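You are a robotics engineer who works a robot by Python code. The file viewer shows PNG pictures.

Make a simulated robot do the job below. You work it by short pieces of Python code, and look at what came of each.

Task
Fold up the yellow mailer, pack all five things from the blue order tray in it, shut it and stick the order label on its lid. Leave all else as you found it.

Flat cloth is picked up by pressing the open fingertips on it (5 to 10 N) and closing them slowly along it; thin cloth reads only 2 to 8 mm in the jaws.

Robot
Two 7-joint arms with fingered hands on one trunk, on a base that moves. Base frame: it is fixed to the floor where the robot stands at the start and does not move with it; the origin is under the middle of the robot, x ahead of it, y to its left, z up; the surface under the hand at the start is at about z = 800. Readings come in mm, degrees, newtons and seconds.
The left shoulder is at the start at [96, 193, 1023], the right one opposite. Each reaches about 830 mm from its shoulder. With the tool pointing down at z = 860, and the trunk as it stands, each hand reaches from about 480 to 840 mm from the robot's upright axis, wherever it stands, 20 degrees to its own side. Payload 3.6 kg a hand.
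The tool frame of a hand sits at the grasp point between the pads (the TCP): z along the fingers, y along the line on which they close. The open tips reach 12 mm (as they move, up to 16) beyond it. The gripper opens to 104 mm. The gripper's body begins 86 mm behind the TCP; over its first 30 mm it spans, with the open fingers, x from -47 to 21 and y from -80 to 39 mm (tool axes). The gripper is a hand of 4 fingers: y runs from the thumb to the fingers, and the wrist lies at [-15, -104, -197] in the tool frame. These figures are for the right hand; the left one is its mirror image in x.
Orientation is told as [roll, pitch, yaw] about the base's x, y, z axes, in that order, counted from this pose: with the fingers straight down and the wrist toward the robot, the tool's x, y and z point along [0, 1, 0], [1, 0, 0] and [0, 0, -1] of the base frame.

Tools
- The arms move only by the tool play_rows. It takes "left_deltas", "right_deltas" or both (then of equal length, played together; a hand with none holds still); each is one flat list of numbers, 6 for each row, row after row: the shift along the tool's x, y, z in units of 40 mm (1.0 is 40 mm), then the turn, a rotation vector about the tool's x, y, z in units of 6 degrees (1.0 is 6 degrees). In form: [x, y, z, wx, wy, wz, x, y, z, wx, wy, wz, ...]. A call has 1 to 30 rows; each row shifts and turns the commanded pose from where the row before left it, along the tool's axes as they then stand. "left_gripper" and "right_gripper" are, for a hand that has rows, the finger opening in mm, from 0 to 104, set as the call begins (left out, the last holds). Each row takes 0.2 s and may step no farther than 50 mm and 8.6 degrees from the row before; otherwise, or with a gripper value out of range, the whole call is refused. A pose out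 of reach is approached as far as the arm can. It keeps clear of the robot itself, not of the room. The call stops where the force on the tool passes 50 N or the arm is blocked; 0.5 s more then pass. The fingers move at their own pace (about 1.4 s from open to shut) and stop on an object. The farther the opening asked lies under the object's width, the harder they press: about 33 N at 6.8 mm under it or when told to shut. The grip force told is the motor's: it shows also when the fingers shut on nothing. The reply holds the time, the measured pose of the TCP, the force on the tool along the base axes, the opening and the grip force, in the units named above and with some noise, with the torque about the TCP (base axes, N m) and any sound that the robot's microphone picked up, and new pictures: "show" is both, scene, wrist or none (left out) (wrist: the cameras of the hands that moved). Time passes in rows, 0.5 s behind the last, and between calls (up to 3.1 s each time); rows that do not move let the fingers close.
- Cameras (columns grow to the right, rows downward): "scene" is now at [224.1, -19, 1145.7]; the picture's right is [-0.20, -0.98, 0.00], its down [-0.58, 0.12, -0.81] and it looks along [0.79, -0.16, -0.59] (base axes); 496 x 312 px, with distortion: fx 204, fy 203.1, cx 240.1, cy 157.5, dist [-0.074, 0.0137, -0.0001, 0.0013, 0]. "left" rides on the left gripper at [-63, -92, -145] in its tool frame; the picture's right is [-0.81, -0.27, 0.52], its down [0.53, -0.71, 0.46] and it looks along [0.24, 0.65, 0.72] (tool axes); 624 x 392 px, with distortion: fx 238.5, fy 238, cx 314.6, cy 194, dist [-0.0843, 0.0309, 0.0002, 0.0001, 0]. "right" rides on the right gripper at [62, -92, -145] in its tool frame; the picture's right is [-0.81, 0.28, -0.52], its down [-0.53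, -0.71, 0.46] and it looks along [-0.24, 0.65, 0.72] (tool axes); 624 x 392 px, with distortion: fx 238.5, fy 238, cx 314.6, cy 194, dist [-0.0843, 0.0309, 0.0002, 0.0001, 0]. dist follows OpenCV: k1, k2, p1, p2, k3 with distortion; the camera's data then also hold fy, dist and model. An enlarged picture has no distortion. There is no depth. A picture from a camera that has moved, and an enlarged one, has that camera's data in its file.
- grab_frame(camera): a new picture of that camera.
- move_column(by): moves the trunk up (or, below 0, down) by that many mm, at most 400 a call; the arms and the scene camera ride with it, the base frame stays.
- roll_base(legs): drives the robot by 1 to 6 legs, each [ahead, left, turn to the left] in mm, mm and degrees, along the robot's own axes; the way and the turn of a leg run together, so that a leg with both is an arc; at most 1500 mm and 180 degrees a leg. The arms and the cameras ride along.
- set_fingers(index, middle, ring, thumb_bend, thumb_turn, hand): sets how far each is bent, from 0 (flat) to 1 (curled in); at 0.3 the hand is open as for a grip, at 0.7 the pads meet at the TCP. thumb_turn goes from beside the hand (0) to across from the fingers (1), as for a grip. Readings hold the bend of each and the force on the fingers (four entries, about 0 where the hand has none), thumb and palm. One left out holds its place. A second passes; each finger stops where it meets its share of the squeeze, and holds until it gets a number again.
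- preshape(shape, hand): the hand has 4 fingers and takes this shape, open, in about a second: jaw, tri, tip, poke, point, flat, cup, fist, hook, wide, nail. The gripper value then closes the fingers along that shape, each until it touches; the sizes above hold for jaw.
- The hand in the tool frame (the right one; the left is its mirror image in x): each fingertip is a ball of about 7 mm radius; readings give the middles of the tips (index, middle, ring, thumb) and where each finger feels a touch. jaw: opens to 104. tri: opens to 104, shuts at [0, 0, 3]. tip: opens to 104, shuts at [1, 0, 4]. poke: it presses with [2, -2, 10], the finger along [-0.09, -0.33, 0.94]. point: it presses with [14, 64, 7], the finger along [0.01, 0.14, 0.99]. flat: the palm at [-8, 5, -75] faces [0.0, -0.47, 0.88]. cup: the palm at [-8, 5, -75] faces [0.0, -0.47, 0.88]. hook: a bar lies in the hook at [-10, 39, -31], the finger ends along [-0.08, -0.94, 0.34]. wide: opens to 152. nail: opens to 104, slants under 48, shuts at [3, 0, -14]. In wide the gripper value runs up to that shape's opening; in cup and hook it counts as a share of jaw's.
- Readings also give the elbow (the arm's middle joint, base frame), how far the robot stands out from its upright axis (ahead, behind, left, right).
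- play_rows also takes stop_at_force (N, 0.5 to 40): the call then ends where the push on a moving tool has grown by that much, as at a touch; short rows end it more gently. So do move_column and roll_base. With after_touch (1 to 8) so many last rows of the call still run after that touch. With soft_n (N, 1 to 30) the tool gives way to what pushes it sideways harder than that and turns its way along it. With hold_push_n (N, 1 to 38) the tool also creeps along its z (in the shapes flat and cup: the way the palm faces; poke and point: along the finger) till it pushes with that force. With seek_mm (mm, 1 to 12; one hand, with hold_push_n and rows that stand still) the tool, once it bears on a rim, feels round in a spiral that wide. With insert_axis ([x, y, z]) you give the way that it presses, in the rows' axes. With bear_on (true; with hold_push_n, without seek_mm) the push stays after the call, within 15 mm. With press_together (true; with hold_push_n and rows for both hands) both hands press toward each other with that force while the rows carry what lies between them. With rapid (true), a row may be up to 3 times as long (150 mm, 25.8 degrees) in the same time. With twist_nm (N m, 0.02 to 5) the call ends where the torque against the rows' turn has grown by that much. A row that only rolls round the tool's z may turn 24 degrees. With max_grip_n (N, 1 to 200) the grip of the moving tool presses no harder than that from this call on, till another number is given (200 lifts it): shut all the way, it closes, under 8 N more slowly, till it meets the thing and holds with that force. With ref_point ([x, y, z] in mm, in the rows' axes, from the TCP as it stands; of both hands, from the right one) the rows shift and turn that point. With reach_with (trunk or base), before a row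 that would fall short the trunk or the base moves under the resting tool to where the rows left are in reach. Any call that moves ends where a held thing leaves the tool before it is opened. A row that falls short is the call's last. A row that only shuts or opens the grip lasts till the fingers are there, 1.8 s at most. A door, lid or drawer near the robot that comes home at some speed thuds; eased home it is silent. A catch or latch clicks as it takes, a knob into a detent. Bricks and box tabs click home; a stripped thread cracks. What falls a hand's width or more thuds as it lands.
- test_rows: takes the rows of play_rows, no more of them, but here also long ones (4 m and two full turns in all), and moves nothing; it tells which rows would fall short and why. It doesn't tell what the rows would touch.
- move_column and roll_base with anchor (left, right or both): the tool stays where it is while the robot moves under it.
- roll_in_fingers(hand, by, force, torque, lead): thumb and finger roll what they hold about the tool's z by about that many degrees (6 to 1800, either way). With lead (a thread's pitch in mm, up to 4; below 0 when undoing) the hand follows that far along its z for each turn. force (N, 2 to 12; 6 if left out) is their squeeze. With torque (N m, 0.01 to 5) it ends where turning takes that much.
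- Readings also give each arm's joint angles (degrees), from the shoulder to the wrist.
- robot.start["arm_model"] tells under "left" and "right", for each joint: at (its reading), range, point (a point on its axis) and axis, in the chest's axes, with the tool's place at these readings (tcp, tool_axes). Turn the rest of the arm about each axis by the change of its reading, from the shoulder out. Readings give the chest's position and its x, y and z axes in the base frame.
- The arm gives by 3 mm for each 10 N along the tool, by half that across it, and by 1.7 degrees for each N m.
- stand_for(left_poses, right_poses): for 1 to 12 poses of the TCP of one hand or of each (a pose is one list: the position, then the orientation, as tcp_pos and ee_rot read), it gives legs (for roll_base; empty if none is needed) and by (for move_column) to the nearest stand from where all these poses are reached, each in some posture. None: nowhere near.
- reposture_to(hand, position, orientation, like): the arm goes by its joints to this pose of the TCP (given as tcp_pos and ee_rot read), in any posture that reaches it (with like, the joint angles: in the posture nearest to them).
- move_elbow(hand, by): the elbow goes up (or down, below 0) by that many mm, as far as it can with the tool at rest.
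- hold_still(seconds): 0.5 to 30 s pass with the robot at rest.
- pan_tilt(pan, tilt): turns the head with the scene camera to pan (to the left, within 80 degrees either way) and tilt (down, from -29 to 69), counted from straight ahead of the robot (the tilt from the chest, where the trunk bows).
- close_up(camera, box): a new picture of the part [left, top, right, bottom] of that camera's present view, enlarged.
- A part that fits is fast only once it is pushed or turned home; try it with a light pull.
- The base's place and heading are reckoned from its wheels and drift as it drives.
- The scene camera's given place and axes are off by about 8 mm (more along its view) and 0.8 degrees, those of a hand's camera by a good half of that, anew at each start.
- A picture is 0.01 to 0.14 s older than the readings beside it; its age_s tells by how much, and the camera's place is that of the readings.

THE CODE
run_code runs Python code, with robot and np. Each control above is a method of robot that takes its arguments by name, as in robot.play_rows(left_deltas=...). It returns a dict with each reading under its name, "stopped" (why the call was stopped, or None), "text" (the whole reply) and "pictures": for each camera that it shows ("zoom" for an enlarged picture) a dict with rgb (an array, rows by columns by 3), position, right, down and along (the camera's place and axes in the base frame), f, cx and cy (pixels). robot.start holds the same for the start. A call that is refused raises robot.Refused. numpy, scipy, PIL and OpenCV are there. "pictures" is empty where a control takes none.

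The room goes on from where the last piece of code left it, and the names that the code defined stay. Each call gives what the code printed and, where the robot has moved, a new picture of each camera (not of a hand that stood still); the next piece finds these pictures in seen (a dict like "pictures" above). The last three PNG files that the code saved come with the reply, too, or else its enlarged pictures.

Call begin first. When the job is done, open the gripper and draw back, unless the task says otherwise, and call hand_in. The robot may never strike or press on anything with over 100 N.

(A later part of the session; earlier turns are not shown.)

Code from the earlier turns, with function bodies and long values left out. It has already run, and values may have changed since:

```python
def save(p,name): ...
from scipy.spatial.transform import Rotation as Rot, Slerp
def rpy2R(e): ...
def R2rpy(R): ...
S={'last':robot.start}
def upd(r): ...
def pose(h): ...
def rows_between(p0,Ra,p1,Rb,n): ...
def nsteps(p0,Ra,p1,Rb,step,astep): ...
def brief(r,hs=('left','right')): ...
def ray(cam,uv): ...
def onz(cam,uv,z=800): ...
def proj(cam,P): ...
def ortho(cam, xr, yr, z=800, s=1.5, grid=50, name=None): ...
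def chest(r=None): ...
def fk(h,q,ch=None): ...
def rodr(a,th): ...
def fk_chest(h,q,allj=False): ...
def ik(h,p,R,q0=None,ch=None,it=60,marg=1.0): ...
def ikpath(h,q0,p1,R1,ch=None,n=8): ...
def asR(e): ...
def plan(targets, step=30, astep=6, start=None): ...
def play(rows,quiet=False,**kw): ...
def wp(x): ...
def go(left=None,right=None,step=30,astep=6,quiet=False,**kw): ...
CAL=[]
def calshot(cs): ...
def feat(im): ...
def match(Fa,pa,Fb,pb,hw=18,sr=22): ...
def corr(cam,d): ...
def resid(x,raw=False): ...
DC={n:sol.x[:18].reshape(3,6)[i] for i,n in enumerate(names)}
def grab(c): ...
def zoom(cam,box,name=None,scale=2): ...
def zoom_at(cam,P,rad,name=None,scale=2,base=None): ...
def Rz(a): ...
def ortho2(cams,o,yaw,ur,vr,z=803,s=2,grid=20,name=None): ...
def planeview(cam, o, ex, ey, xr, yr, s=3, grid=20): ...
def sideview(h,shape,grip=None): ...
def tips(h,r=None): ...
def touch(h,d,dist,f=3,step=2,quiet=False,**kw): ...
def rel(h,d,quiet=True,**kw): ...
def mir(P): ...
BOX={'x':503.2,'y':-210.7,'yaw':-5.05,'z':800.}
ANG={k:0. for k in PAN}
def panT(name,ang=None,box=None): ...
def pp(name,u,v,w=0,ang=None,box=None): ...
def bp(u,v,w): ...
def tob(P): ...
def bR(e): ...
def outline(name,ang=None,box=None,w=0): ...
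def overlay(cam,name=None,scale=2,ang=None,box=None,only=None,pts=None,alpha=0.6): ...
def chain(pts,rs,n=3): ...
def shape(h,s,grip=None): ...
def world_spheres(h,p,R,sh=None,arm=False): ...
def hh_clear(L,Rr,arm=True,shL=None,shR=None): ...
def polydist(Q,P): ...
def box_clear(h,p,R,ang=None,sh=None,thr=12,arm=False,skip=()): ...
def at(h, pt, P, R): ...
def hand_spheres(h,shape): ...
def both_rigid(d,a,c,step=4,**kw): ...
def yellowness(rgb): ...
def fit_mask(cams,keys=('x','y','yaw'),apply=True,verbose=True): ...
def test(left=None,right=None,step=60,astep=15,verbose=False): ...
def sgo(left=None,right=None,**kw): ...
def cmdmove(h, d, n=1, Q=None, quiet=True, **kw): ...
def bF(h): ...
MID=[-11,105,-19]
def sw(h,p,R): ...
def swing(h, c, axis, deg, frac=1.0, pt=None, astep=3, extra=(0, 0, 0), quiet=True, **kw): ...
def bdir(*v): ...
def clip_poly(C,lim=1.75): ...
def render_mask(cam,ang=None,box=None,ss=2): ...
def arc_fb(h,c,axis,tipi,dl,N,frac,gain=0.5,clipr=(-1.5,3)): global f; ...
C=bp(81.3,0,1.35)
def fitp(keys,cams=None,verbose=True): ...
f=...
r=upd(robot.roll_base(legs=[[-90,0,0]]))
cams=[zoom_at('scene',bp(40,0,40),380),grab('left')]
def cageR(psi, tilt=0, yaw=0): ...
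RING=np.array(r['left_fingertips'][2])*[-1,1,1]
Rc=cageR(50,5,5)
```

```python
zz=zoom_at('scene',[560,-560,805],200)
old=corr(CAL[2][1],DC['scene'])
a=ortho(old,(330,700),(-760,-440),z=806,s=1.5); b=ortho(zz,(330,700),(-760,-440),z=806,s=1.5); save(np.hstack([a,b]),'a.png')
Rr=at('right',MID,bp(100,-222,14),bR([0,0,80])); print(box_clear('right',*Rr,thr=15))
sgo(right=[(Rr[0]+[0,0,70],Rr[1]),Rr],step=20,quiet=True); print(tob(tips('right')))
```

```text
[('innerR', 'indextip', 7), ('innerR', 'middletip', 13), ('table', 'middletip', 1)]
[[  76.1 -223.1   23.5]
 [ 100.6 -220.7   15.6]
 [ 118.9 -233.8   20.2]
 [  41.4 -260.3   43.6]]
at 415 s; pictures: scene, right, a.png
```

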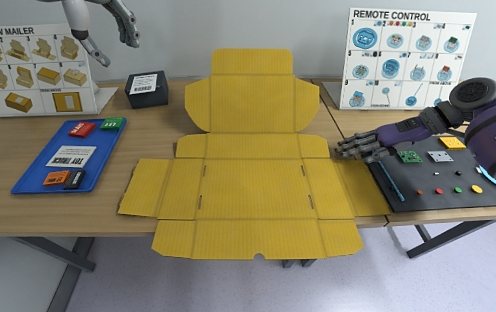

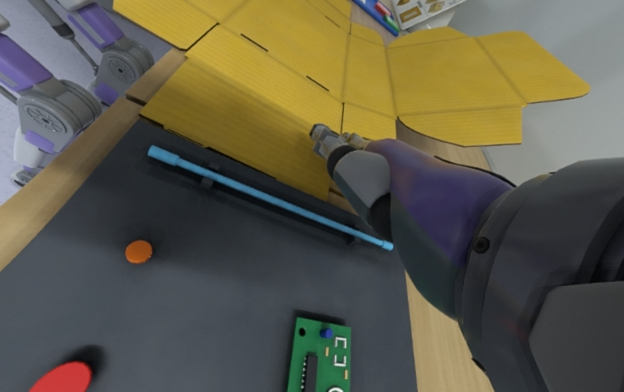

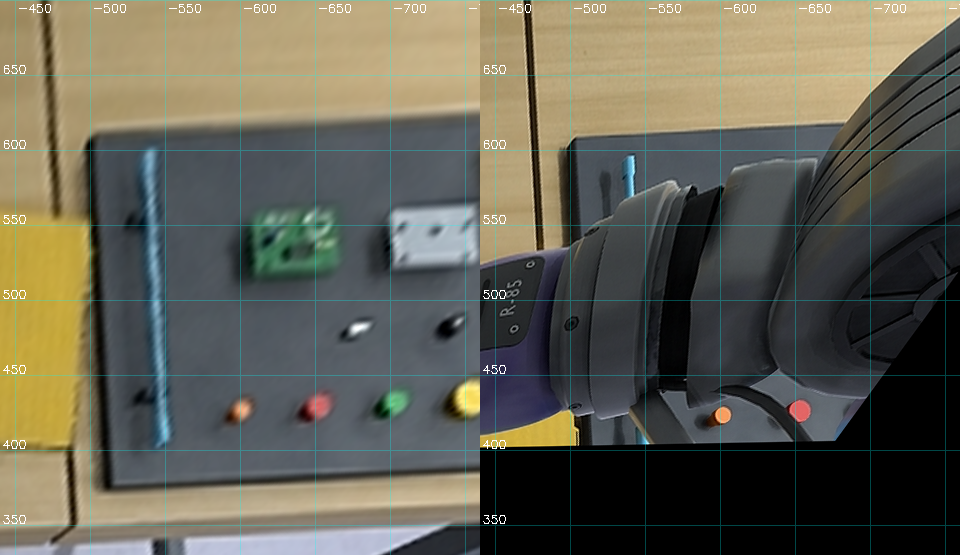

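```python
t=tips('right')[1]; rel('right',bp(106,-220,9)-t,step=4)
r=touch('right',bdir(0,1,0),50,f=4,step=3); print(tob(tips('right'))[1])
BOX['y']+=35; cams=[zoom_at('scene',bp(40,0,40),380),grab('left')]; fit_mask(cams,keys=('x','y','yaw')); overlay(cams[0],'a.png');
```

```text
t=420.1 stopped=None
 right p=[521.0, -488.9, 788.2] rot=[-0.1, -0.2, 81.3] F=[0.1, -1.2, 0.9] w=0.0 g=0.0
  right joints allow a turn about the tool's z of: [220.0, -110.0]
[ 106.  -171.7    5.7]
{'x': 434.8, 'y': -182.6, 'yaw': 2.5} cost 1076
at 420 s; pictures: scene, right, a.png
```

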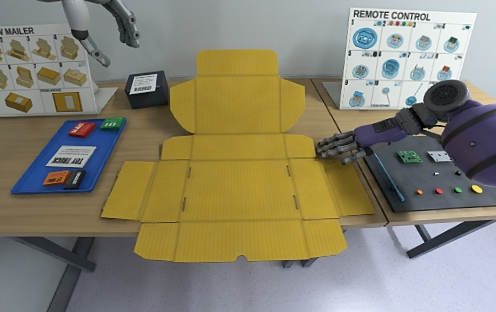

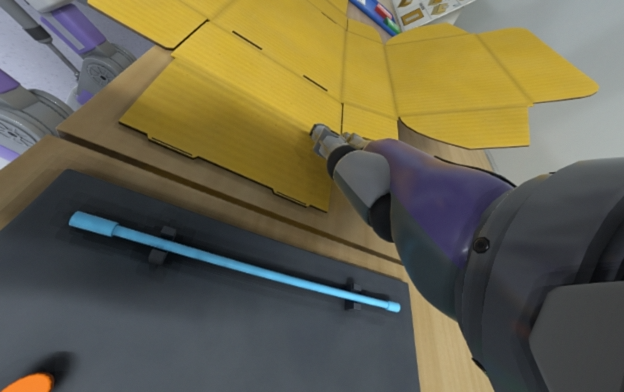

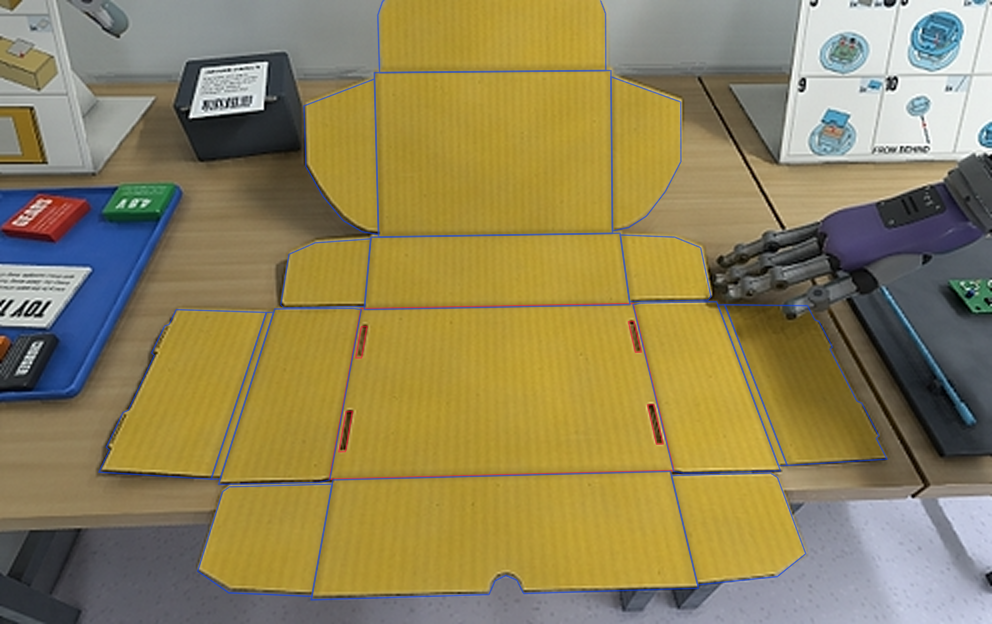

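```python
cmdmove('right',[0,0,1.5]); r=touch('right',bdir(0,1,0),18,f=4,step=3,quiet=True)
rel('right',bdir(0,-15,2)); rel('right',[0,0,70])
BOX['y']+=18
Rr=at('right',MID,bp(-15,45,22),bR([0,-6,62])); sgo(right=[(Rr[0]+[0,0,60],Rr[1]),Rr],step=20,quiet=True)
def hold(h,N=16):
    touch(h,[0,0,-1],20,f=3,step=1.5,quiet=True)
    r=upd(robot.play_rows(**{h+'_deltas':[0]*48},hold_push_n=N,bear_on=True)); print('hold',r[h+'_force'],r[h+'_finger forces'],tob(tips(h))[[0,1,3]].ravel())
hold('right',17)
cams=[zoom_at('scene',bp(40,0,40),380),grab('left')]; fit_mask(cams,keys=('x','y','yaw','back','lid')); overlay(cams[0],'a.png')
Rc=cageR(50,5,5)
P=pp('lid',159.5+30,128,-15); L=at('left',RING,P,Rc); L0=(L[0]+bdir(0,85,5),Rc)
print(box_clear('left',*L,thr=12,arm=True),box_clear('left',*L0,thr=25,arm=True),L0[0])
print(test(left=[(L0[0]+[0,0,100],Rc),L0,L]))
```

```text
hold [2.8, 6.0, 15.4] [2.3, 9.4, 3.6, 0.0, 0.0, 0.1] [-39.1  46.6   8.5 -13.5  45.7   8.1 -84.3  20.7  23.1]
{'x': 433.5, 'y': -164.1, 'yaw': 3.0, 'back': 16.4, 'lid': 26.7} cost 1481
[('lid', 'indextip', 11), ('lid', 'middletip', 10), ('dustL', 'index', 2), ('dustL', 'indextip', 8), ('dustL', 'middletip', 7), ('dustL', 'ring', 9), ('dustL', 'ringtip', 7)] [('dustL', 'indextip', 21)] [611.5  55.1 880.7]
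True
at 434 s; pictures: scene, right, a.png
```

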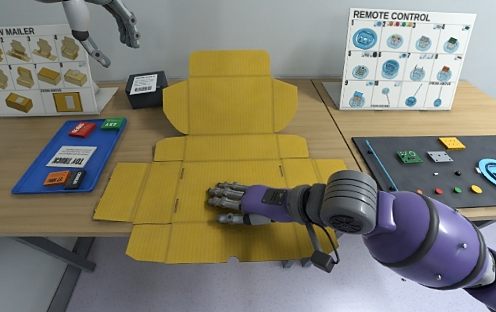

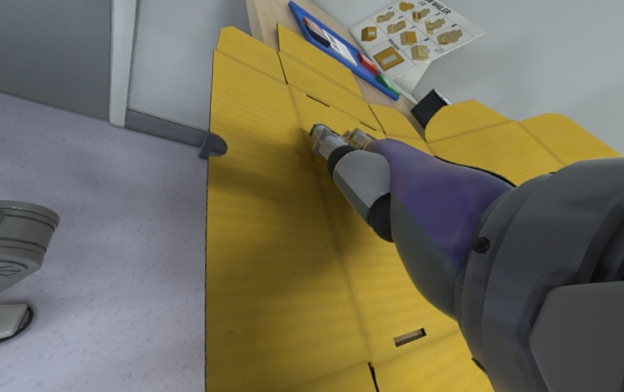

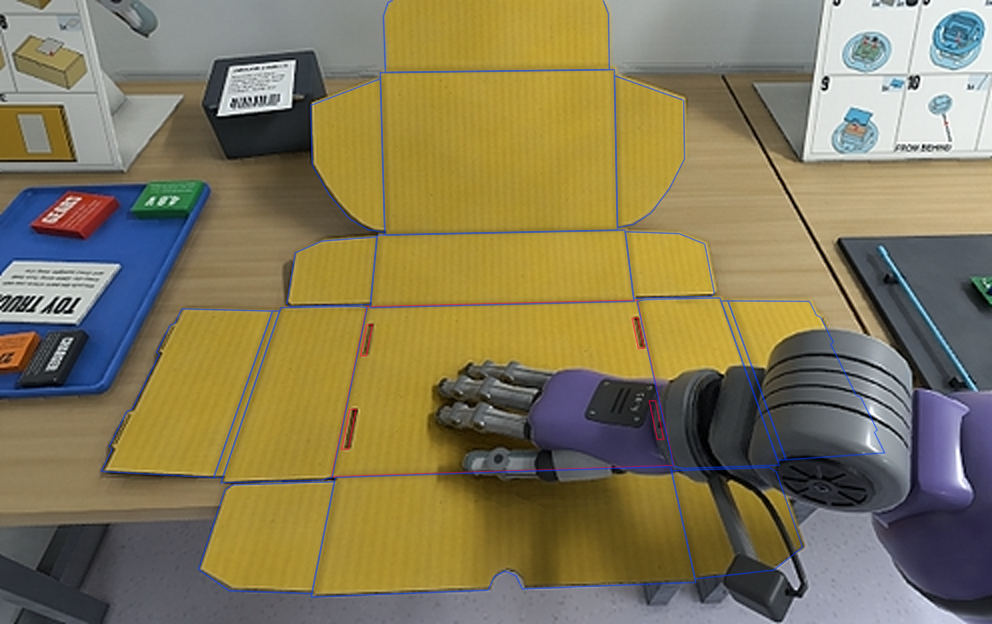

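```python
def relax(h,n=3):
    for i in range(n):
        r=upd(robot.hold_still(seconds=0.5)); F=np.array(r[h+'_mean force'])
        if np.hypot(*F[:2])<1.5: break
        cmdmove(h,np.r_[np.clip(F[:2]*0.3,-2,2),0])
    print('relaxed',F)
relax('right')
P=pp('lid',159.5+30,128,-17); L=at('left',RING,P,Rc); L0=(L[0]+bdir(0,85,5),Rc)
sgo(left=[(L0[0]+[0,20,110],Rc),L0],step=20,quiet=True)
sgo(left=L,step=8,stop_at_force=4)
zoom_at('left',tips('left')[1],100,'a.png',1.5); zoom_at('scene',tips('left')[1],130,'b.png');
```

```text
relaxed [ 0.3  1.8 18.7]
t=448.0 stopped=None
 left p=[617.8, -29.3, 873.9] rot=[-82.2, 49.7, 14.1] F=[0.7, 0.6, -0.8] w=49.1 g=0.0
  left joints allow a turn about the tool's z of: [110.0, -70.0]
at 448 s; pictures: scene, left, a.png, b.png
```

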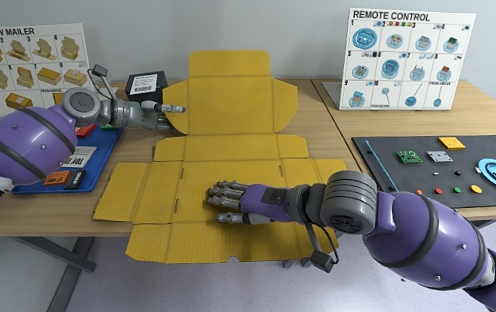

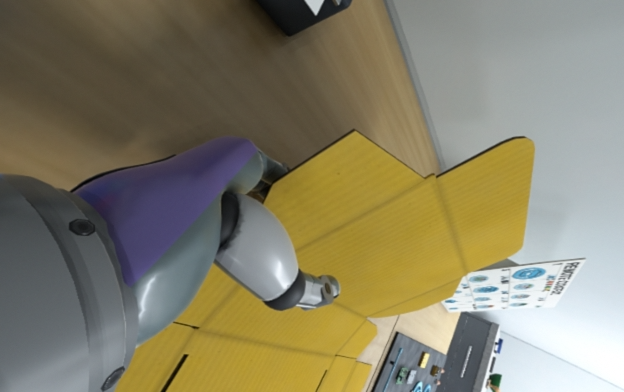

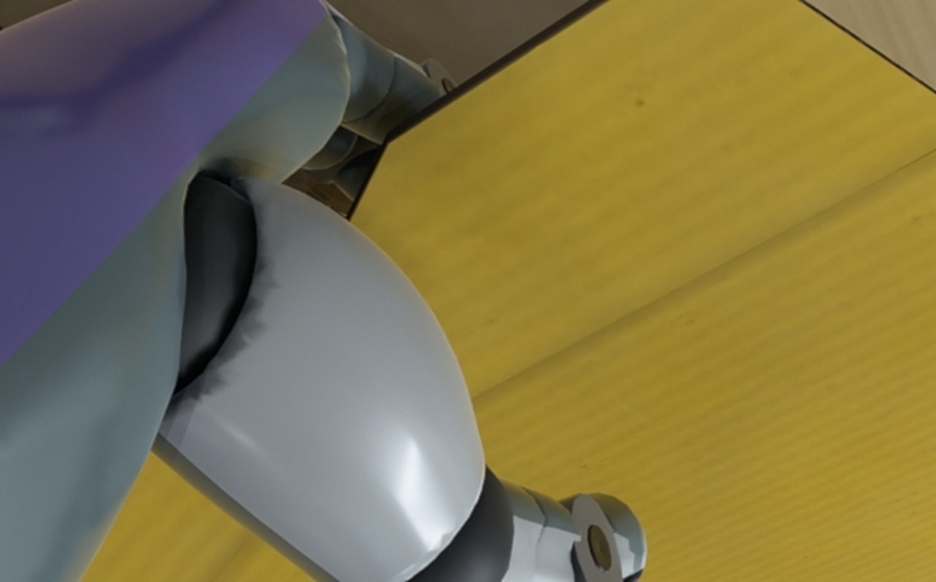

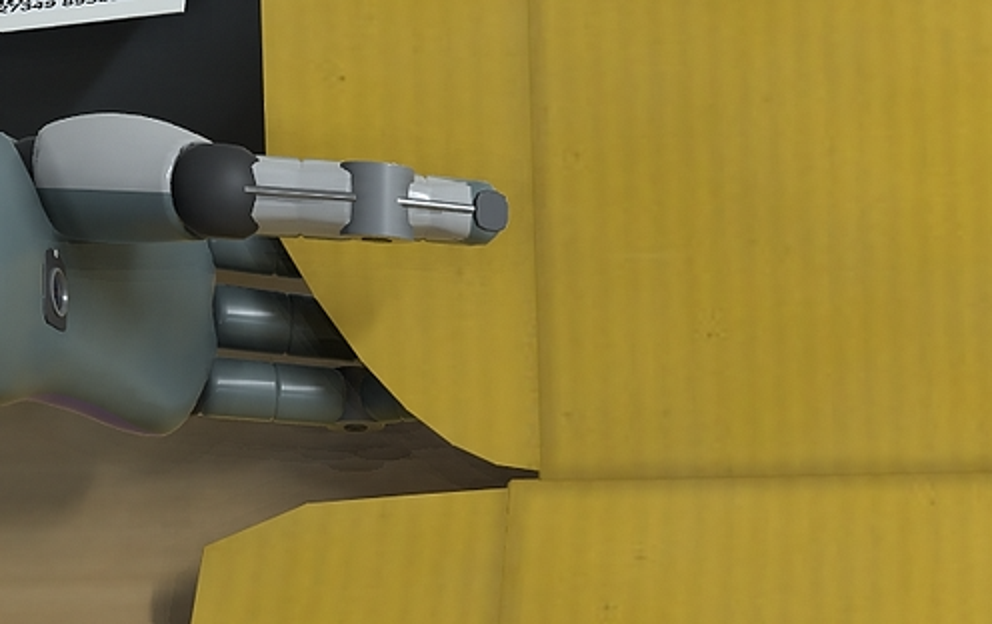

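```python
def cage_to(seq,Rc,s=27,v=126):
    W=[at('left',RING,pp('lid',159.5+s,v,-9,{'back':b,'lid':l}),Rc) for b,l in seq]
    r=sgo(left=W,step=6,stop_at_force=9,quiet=True); f=bF('left'); ANG.update(back=seq[-1][0],lid=seq[-1][1])
    cams=fitp(('back','lid','dustL'),[grab('scene'),grab('left'),grab('right')],verbose=False)
    print(r['stopped'],seq[-1],f,S['last']['left_finger forces'],S['last']['right_mean force'],{k:round(float(ANG[k]),1) for k in('back','lid','dustL')}); return cams
cams=cage_to([(22,28),(30,32),(40,34)],Rc)
cams=cage_to([(50,34),(60,32)],Rc)
cams=cage_to([(70,23),(80,13)],Rc)
overlay(cams[0],'a.png'); overlay(cams[1],'b.png',1.5); overlay(cams[2],'c.png',1.5);
```

```text
None (40, 34) [ 1.4  0.1 -1.8] [0.0, 0.0, 2.0, 0.1, 0.0, 0.0] [0.25, 0.03, 18.48] {'back': 39.5, 'lid': 29.8, 'dustL': 3.1}
None (60, 32) [ 2.9  1.8 -2.1] [0.0, 0.0, 3.2, 0.1, 0.6, 0.0] [-0.01, -0.32, 18.75] {'back': 56.2, 'lid': 35.9, 'dustL': 5.3}
None (80, 13) [ 4.1 -0.4 -2.8] [0.1, 0.0, 7.0, 0.0, 3.4, 0.0] [-0.11, 0.21, 18.21] {'back': 77.1, 'lid': 19.3, 'dustL': -2.3}
at 456 s; pictures: scene, left, a.png, b.png, c.png
```

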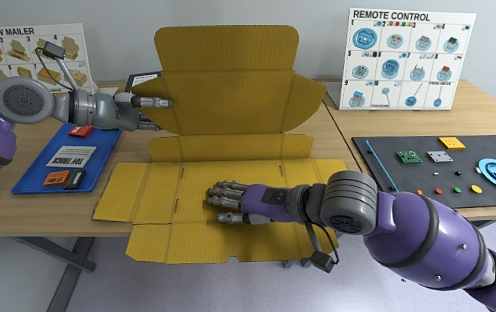

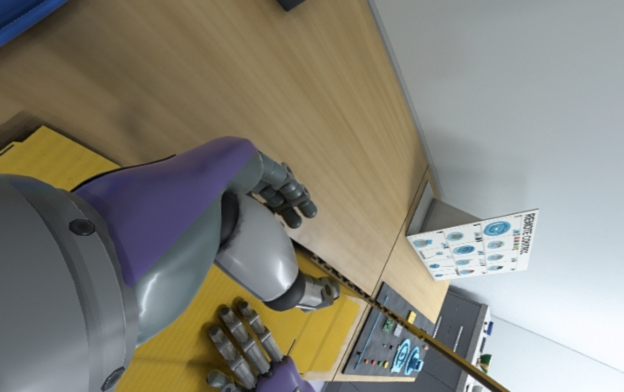

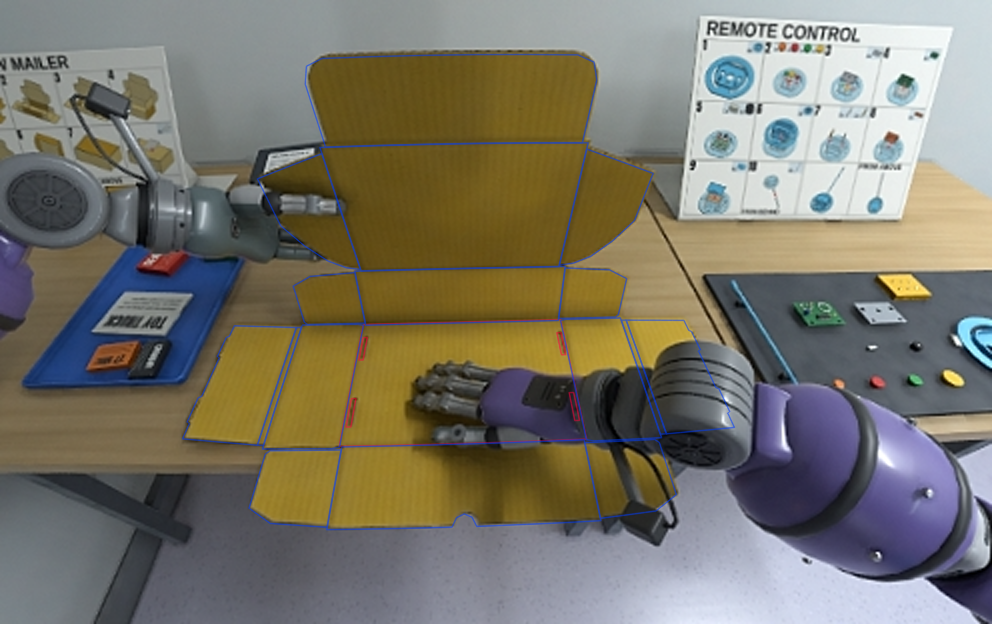

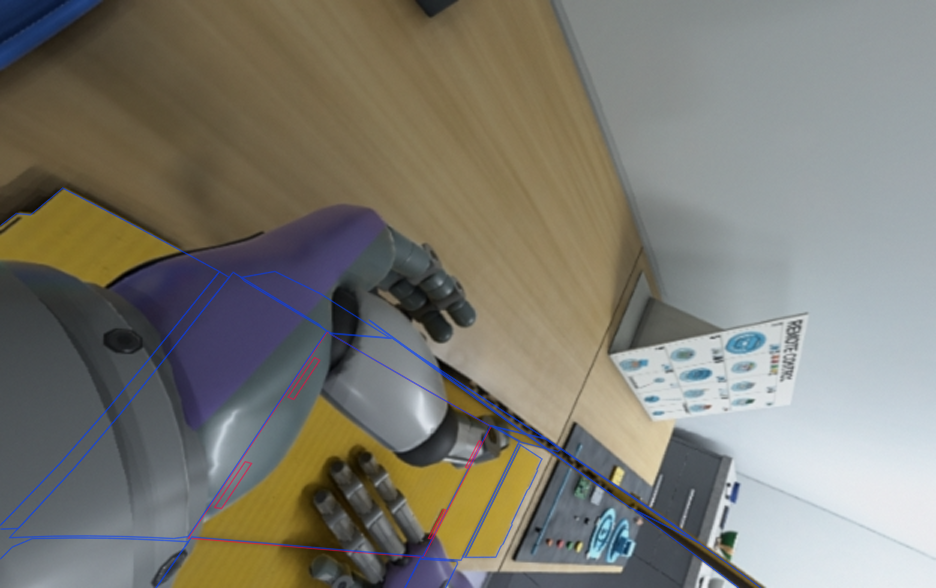

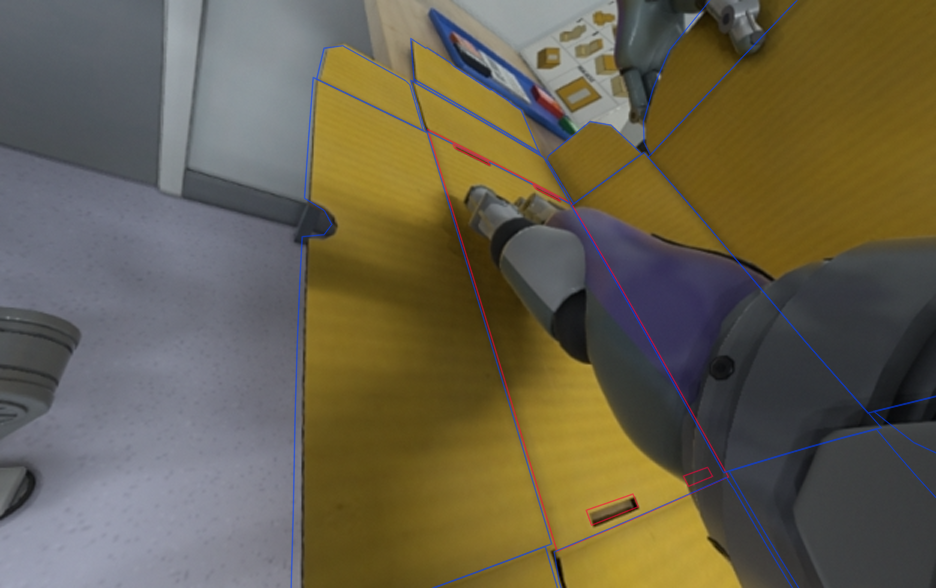

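```python
cams=cage_to([(88,5),(96,-3)],Rc,s=25)
cams=cage_to([(103,-10),(110,-17)],Rc,s=25)
fit_mask(cams,keys=('x','y','yaw','back','lid'))
overlay(cams[0],'a.png'); overlay(cams[2],'c.png',1.5);
```

```text
None (96, -3) [ 4.8 -0.2  1.6] [0.0, 0.0, 8.3, 0.1, 4.1, 0.1] [0.1, 0.11, 18.87] {'back': 91.9, 'lid': 3.3, 'dustL': -2.1}
None (110, -17) [ 4.  -2.1  3.2] [0.1, 0.0, 7.4, 0.0, 3.7, 0.1] [0.25, 0.6, 18.84] {'back': 107.0, 'lid': -12.0, 'dustL': -4.9}
{'x': 434.2, 'y': -164.3, 'yaw': 3.0, 'back': 107.6, 'lid': -12.8} cost 3393
at 460 s; pictures: scene, left, a.png, c.png
```

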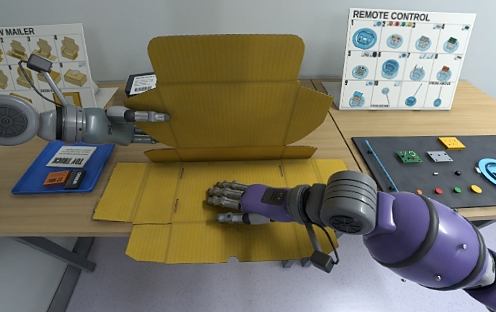

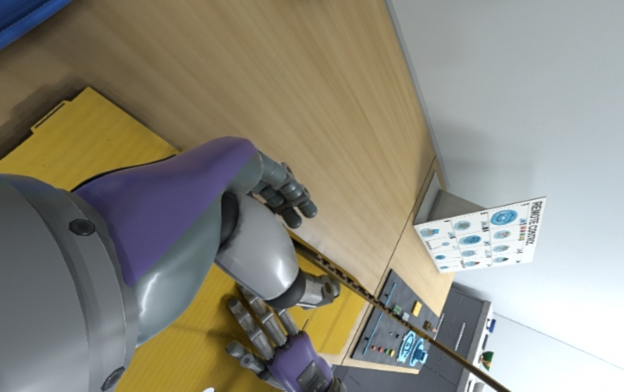

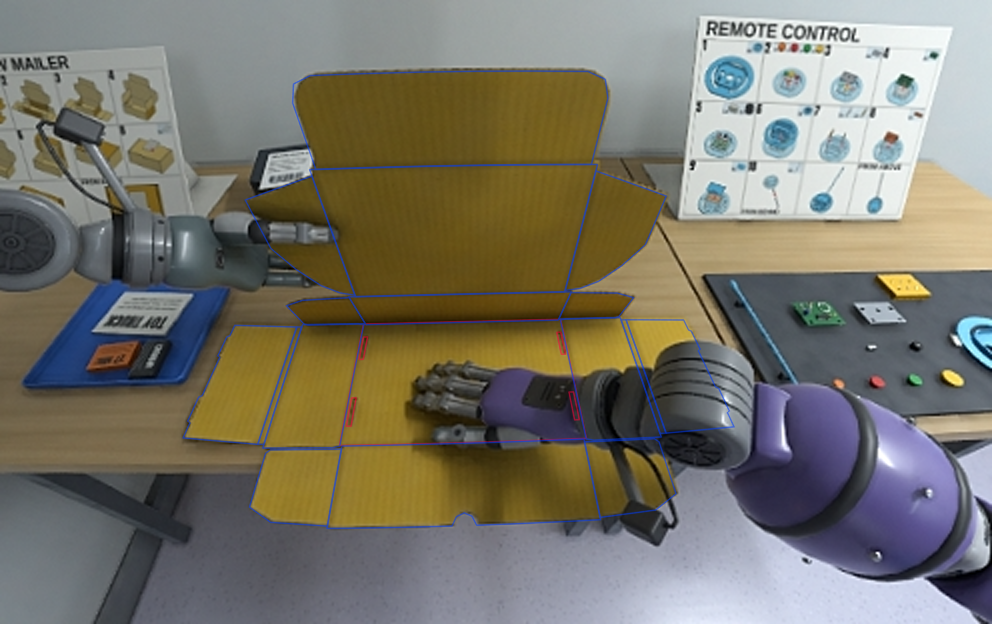

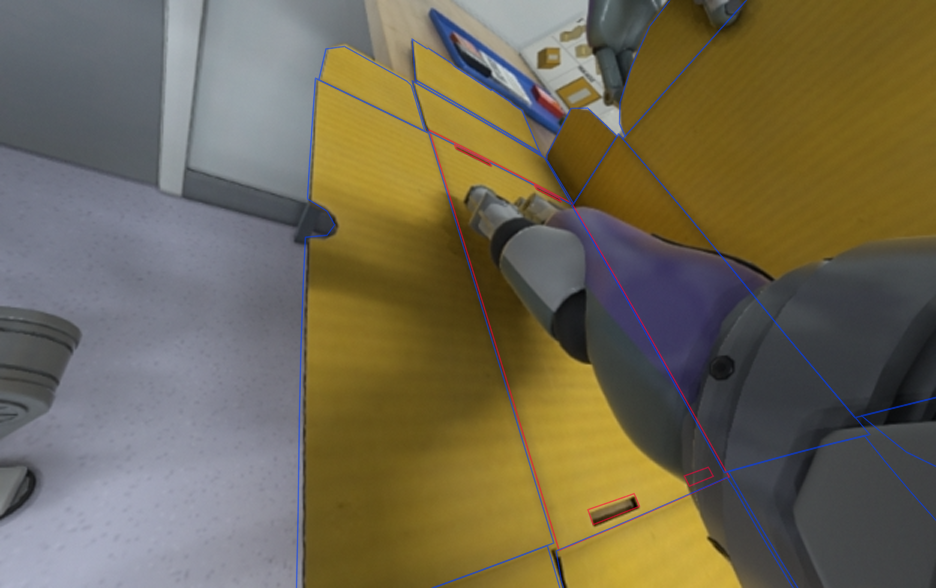

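```python
cams=cage_to([(100,-7),(90,3)],Rc,s=25)
p,R=pose('left'); go(left=(p+bdir(0,0,12),R),left_gripper=100,step=2,quiet=True); f=bF('left'); print(f,S['last']['left_finger forces'])
cams=[zoom_at('scene',bp(70,0,120),330),grab('left'),grab('right')]; ANG.update(back=86,lid=8); fit_mask(cams,keys=('back','lid','dustL','tuck'))
overlay(cams[0],'a.png'); overlay(cams[1],'b.png',1.5); overlay(cams[2],'c.png',1.5);
```

```text
None (90, 3) [ 0.8 -0.4  0.7] [0.1, 0.1, 1.0, 0.0, 0.0, 0.0] [0.64, 0.55, 18.24] {'back': 88.2, 'lid': 3.4, 'dustL': 0.8}
[ 0.8  0.4 -0.7] [0.0, 0.1, 1.2, 0.1, 0.0, 0.1]
{'back': 79.5, 'lid': 1.3, 'dustL': 3.2, 'tuck': 2.1} cost 3430
at 464 s; pictures: scene, left, a.png, b.png, c.png
```

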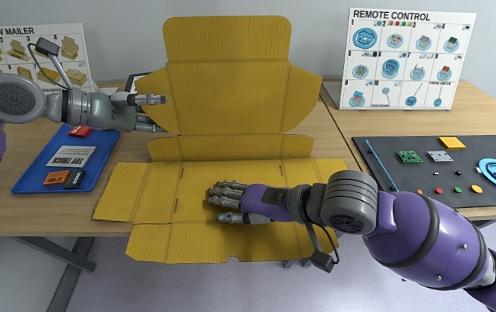

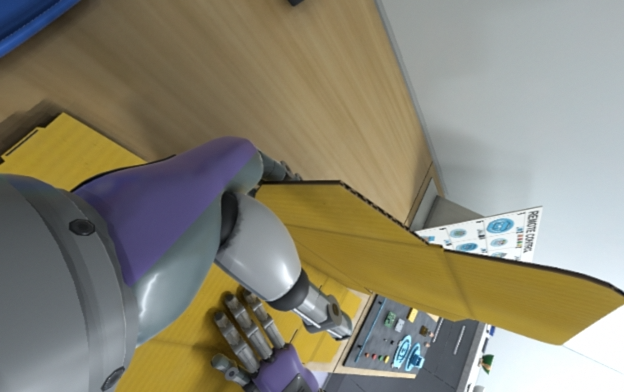

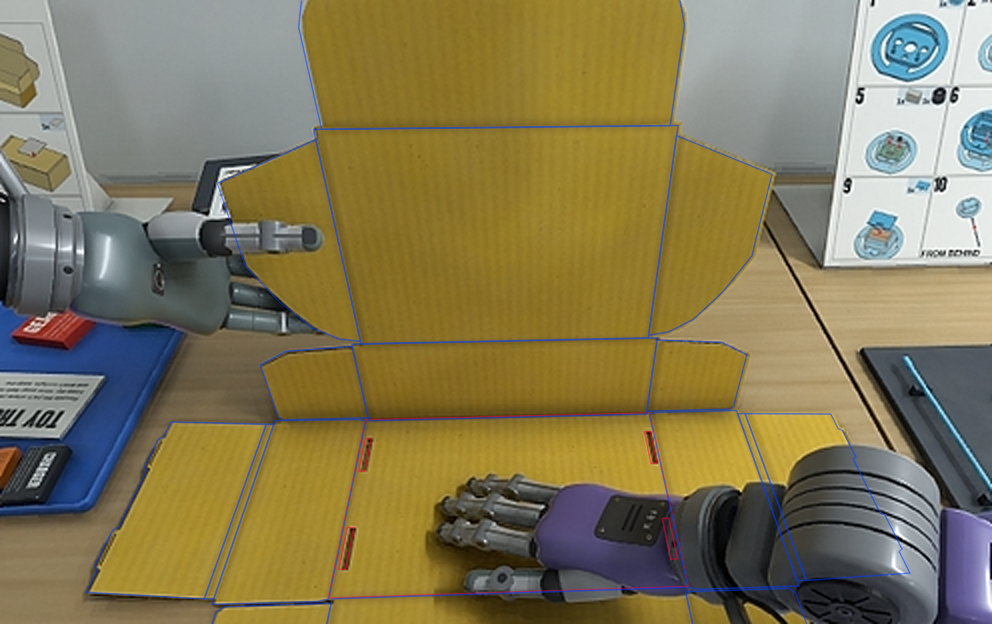

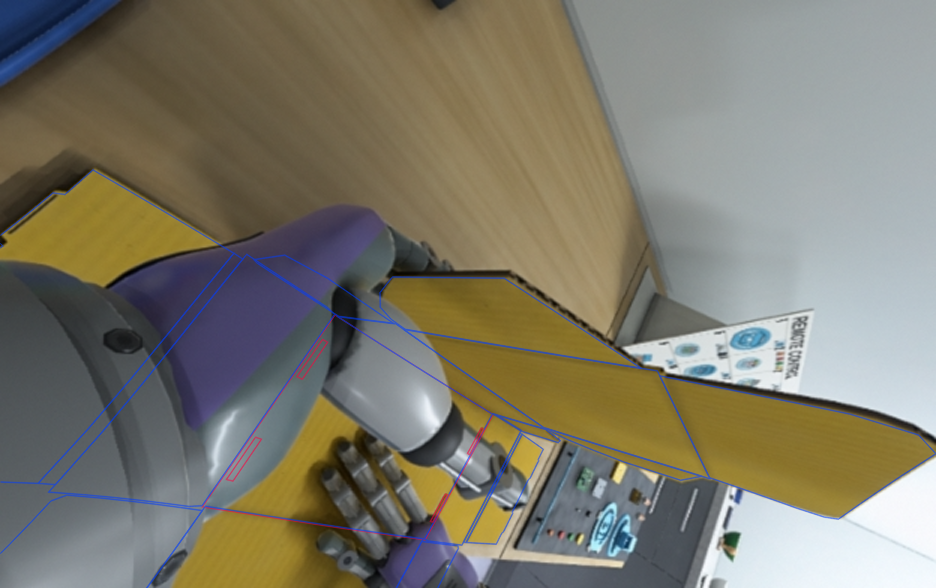

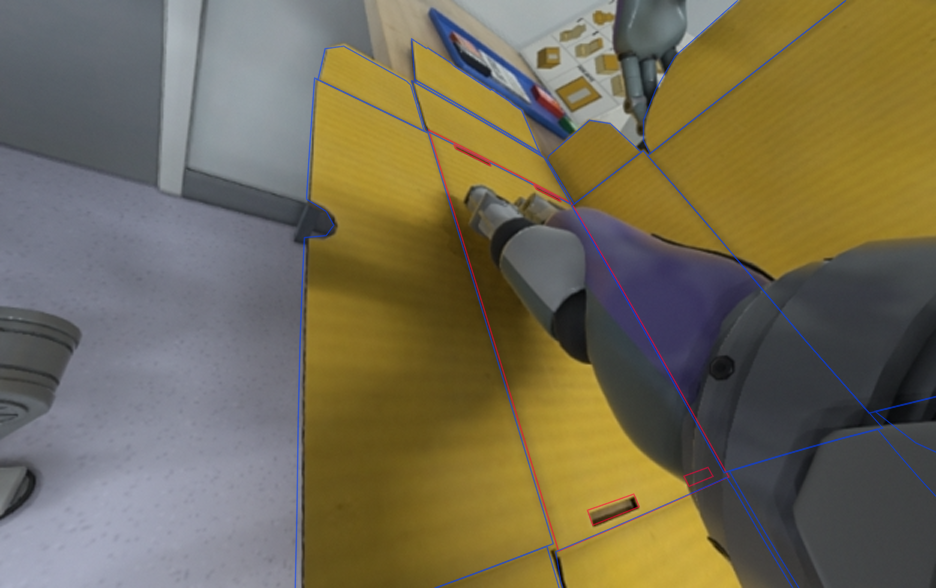

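```python
for i in range(5):
    cmdmove('left',bdir(6,0,-1.5),n=2); f=bF('left'); ANG['back']-=3
    cams=fitp(('back','lid'),verbose=False); print(f,S['last']['left_finger forces'],{k:round(float(ANG[k]),1) for k in('back','lid')})
    if max(S['last']['left_finger forces'][:3])<0.15: break
r=upd(robot.hold_still(seconds=10)); cams=fitp(('back','lid'))
```

```text
[-0.1  0.2 -0.7] [0.0, 0.0, 0.4, 0.0, 0.1, 0.0] {'back': 76.7, 'lid': 1.1}
[ 0.3  0.2 -0.5] [0.3, 0.0, 0.2, 0.0, 0.0, 0.1] {'back': 73.6, 'lid': -0.1}
[ 0.2  0.6 -0.6] [0.3, 0.0, 0.0, 0.0, 0.0, 0.0] {'back': 71.1, 'lid': 0.3}
[-0.4  0.1 -0.4] [0.2, 0.0, 0.1, 0.1, 0.0, 0.0] {'back': 67.4, 'lid': 2.2}
[ 0.   0.  -0.1] [0.1, 0.0, 0.1, 0.1, 0.0, 0.1] {'back': 65.4, 'lid': 1.9}
{'back': 65.8, 'lid': 1.2} cost 3238
at 481 s; pictures: scene, left
```

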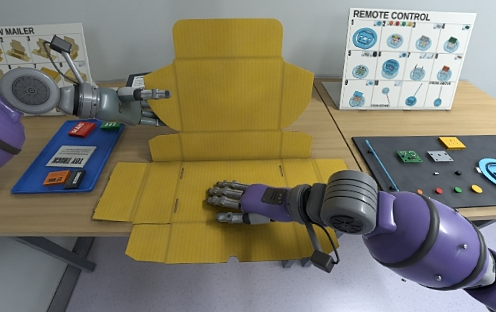

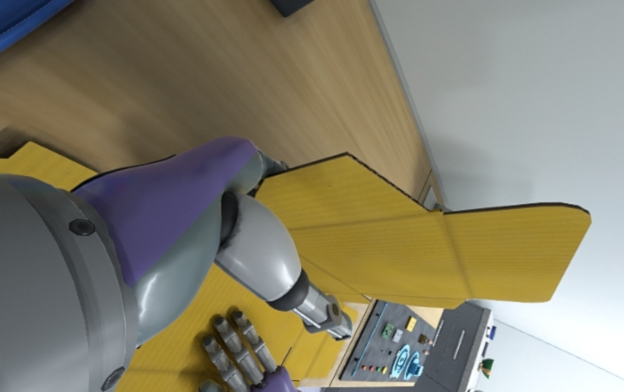

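```python
print(box_clear('right',*pose('right'),ang={'back':138,'lid':-22},thr=25,arm=True,skip=('base',)))
def cage_seq(seq,s=26,v=126):
    W=[at('left',RING,pp('lid',159.5+s,v,-9,{'back':b,'lid':l}),cageR(50-max(0,b+l-93),5,5)) for b,l in seq]
    r=sgo(left=W,step=6,astep=3,stop_at_force=10,quiet=True); f=bF('left'); ANG.update(back=seq[-1][0]-3,lid=seq[-1][1]+5)
    cams=fitp(('back','lid'),[grab('scene'),grab('left'),grab('right')],verbose=False)
    print(r['stopped'],seq[-1],f,S['last']['left_finger forces'],S['last']['right_mean force'],{k:round(float(ANG[k]),1) for k in('back','lid','dustL')}); return cams
ANG['dustL']=0
L=at('left',RING,pp('lid',159.5+26,126,-9,{'back':70,'lid':3}),Rc); go(left=L,left_gripper=50,step=3,quiet=True); upd(robot.hold_still(seconds=0.7)); print(S['last']['left_fingertips'],S['last']['left_finger forces'])
cams=cage_seq([(80,8),(92,1),(102,-8),(112,-17)],s=27)
cams=cage_seq([(118,-21),(125,-25)],s=27)
overlay(cams[0],'a.png'); overlay(cams[2],'c.png',1.5);
```

```text
[('front', 'thumb', 17), ('front', 'thumbtip', 13), ('table', 'middletip', -7)]
[[-6.0, 30.5, 4.1], [10.9, 32.5, 4.8], [26.9, 31.6, -0.4], [-0.3, -33.8, 2.3]] [0.0, 0.0, 0.5, 0.0, 0.0, 0.0]
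None (112, -17) [ 3.1 -0.2  3. ] [0.1, 0.1, 5.6, 0.0, 2.5, 0.1] [0.75, 0.75, 18.72] {'back': 106.4, 'lid': -7.9, 'dustL': 0.0}
None (125, -25) [ 5.  -2.3  1.9] [0.0, 0.1, 9.6, 0.0, 4.3, 0.0] [-0.07, 1.26, 18.58] {'back': 121.7, 'lid': -18.7, 'dustL': 0.0}
at 489 s; pictures: scene, left, a.png, c.png
```

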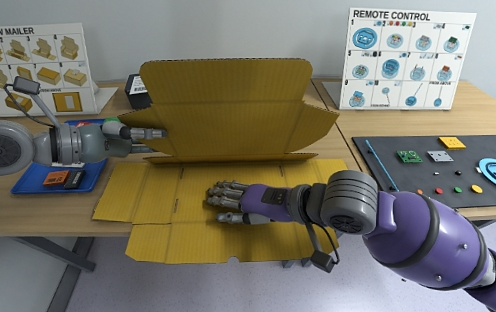

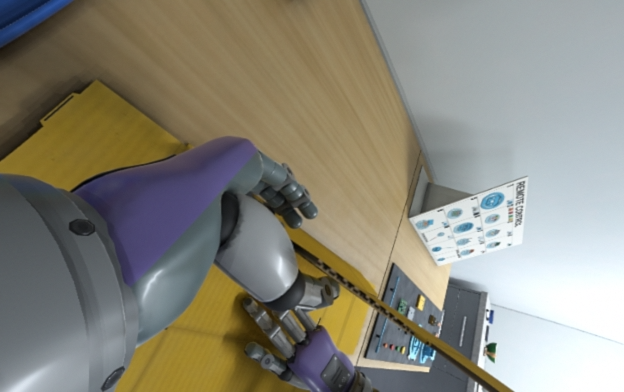

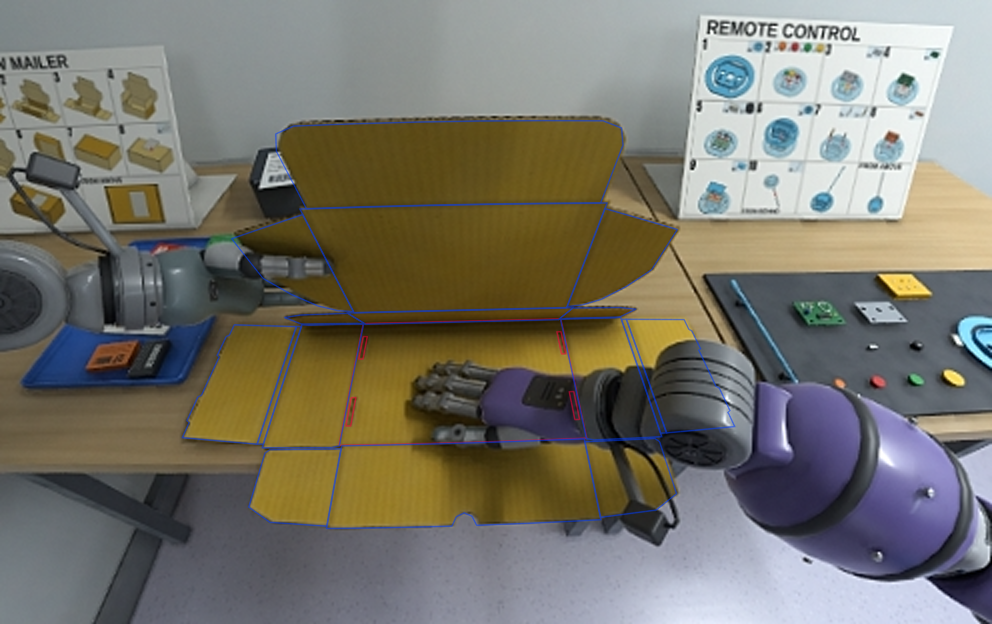

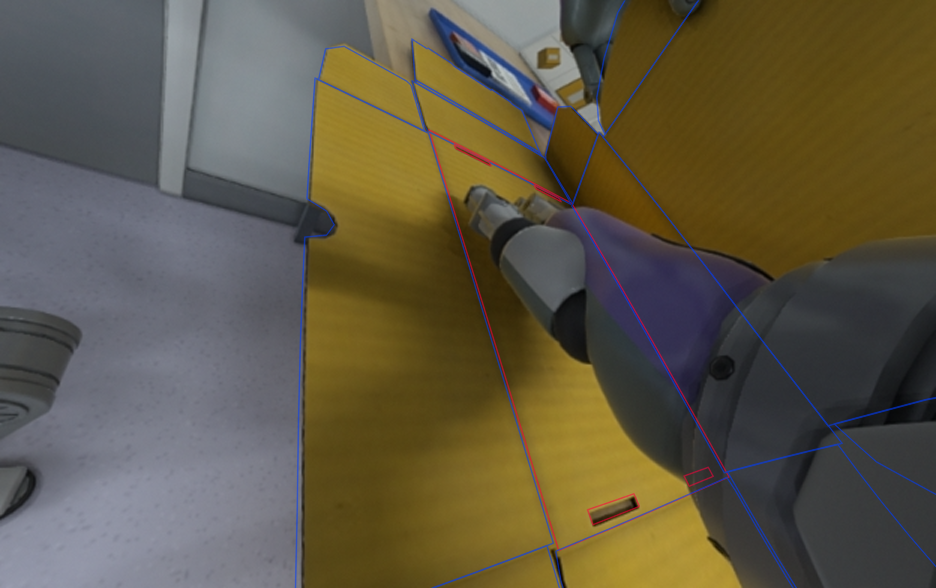

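```python
cams=cage_seq([(130,-27),(135,-28)],s=26)
print(box_clear('left',*pose('left'),thr=25,arm=True,skip=('lid','dustL')),hh_clear(pose('left'),pose('right')))
upd(robot.hold_still(seconds=2))
def release_back():
    cams=cage_seq([(120,-21),(105,-12),(92,-4)],s=27)
    p,R=pose('left'); go(left=(p+bdir(8,0,12),R),left_gripper=100,step=2,quiet=True); f=bF('left'); print(f,S['last']['left_finger forces'])
    for i in range(4):
        cams=fitp(('back','lid'),verbose=False); print(f,S['last']['left_finger forces'],{k:round(float(ANG[k]),1) for k in('back','lid')})
        if max(S['last']['left_finger forces'][:3])<0.15: break
        cmdmove('left',bdir(6,0,-1),n=2); f=bF('left')
    return cams
cams=release_back(); overlay(cams[0],'a.png'); overlay(cams[1],'b.png',1.5);
```

```text
None (135, -28) [4.8 1.8 2.7] [0.1, 0.0, 10.2, 0.0, 6.1, 0.1] [0.17, -0.5, 18.49] {'back': 130.5, 'lid': -20.8, 'dustL': 0.0}
[('back', 'ring', 21), ('back', 'ringtip', 18), ('earBL', 'ring', 18), ('earBL', 'ringtip', 18)] (114.9, 'ringtip', 'middletip')
None (92, -4) [-0.3  0.   0.1] [0.0, 0.0, 0.0, 0.1, 0.1, 0.0] [0.16, -0.2, 18.43] {'back': 94.4, 'lid': -7.1, 'dustL': 0.0}
[0.1 0.4 0.3] [0.0, 0.1, 0.0, 0.1, 0.1, 0.0]
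[0.1 0.4 0.3] [0.0, 0.1, 0.0, 0.1, 0.1, 0.0] {'back': 89.8, 'lid': -4.0}
at 499 s; pictures: scene, left, a.png, b.png
```

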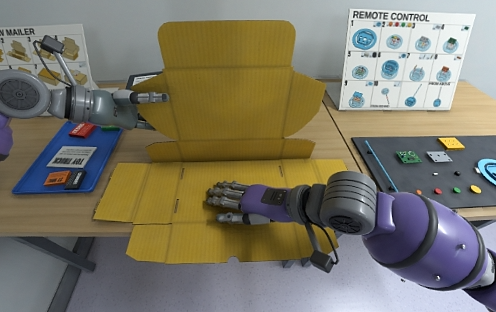

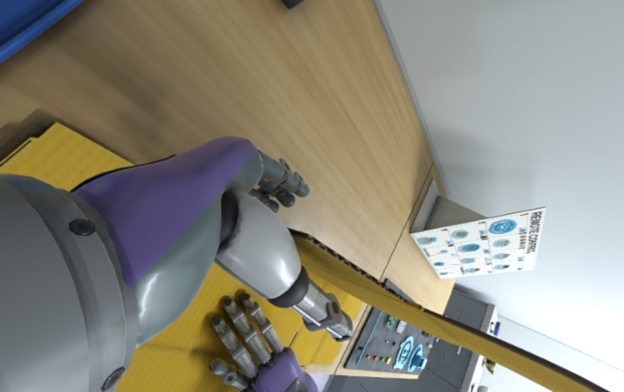

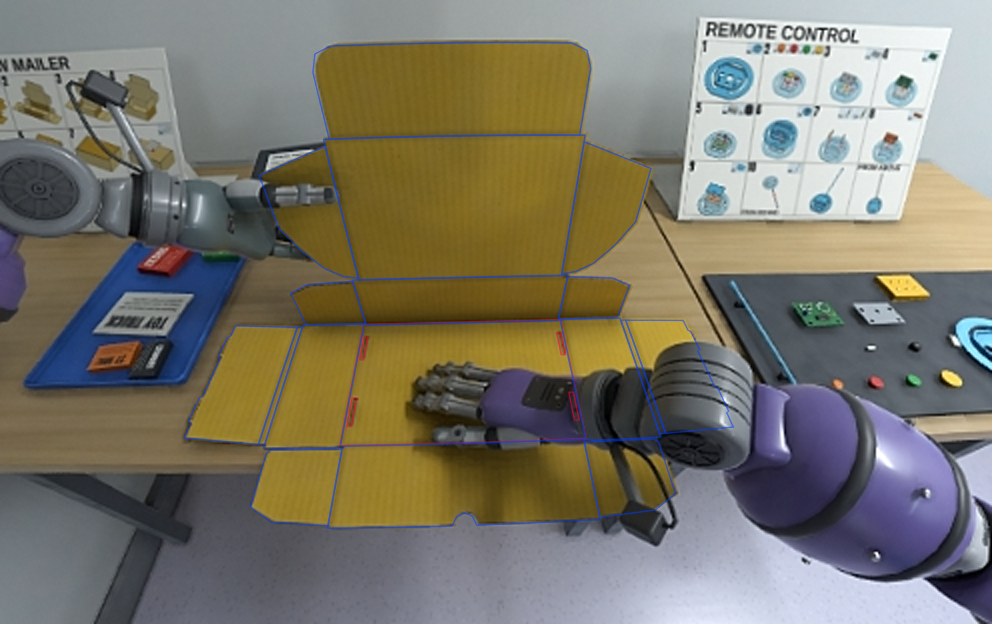

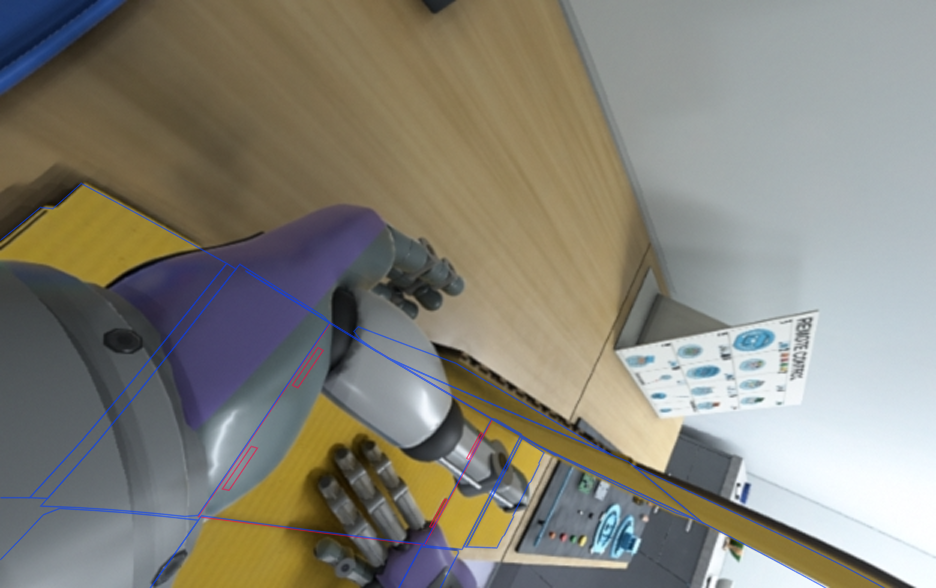

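```python
rel('left',bdir(0,90,0),step=12)
sgo(left=(bp(0,260,130),bR([0,-10,-70])),quiet=True,step=20)
cams=[zoom_at('scene',bp(70,0,60),260),zoom_at('left',bp(80,120,60),150),zoom_at('right',bp(80,120,60),130)]
fit_mask(cams,keys=('x','y','yaw','back','lid','earBL','earBR'))
overlay(cams[0],'a.png'); overlay(cams[1],'b.png',1.5); overlay(cams[2],'c.png',1.5);
```

```text
{'x': 434.4, 'y': -167.7, 'yaw': 3.3, 'back': 92.2, 'lid': -7.7, 'earBL': 0.2, 'earBR': 0.6} cost 12513
at 506 s; pictures: scene, left, a.png, b.png, c.png
```

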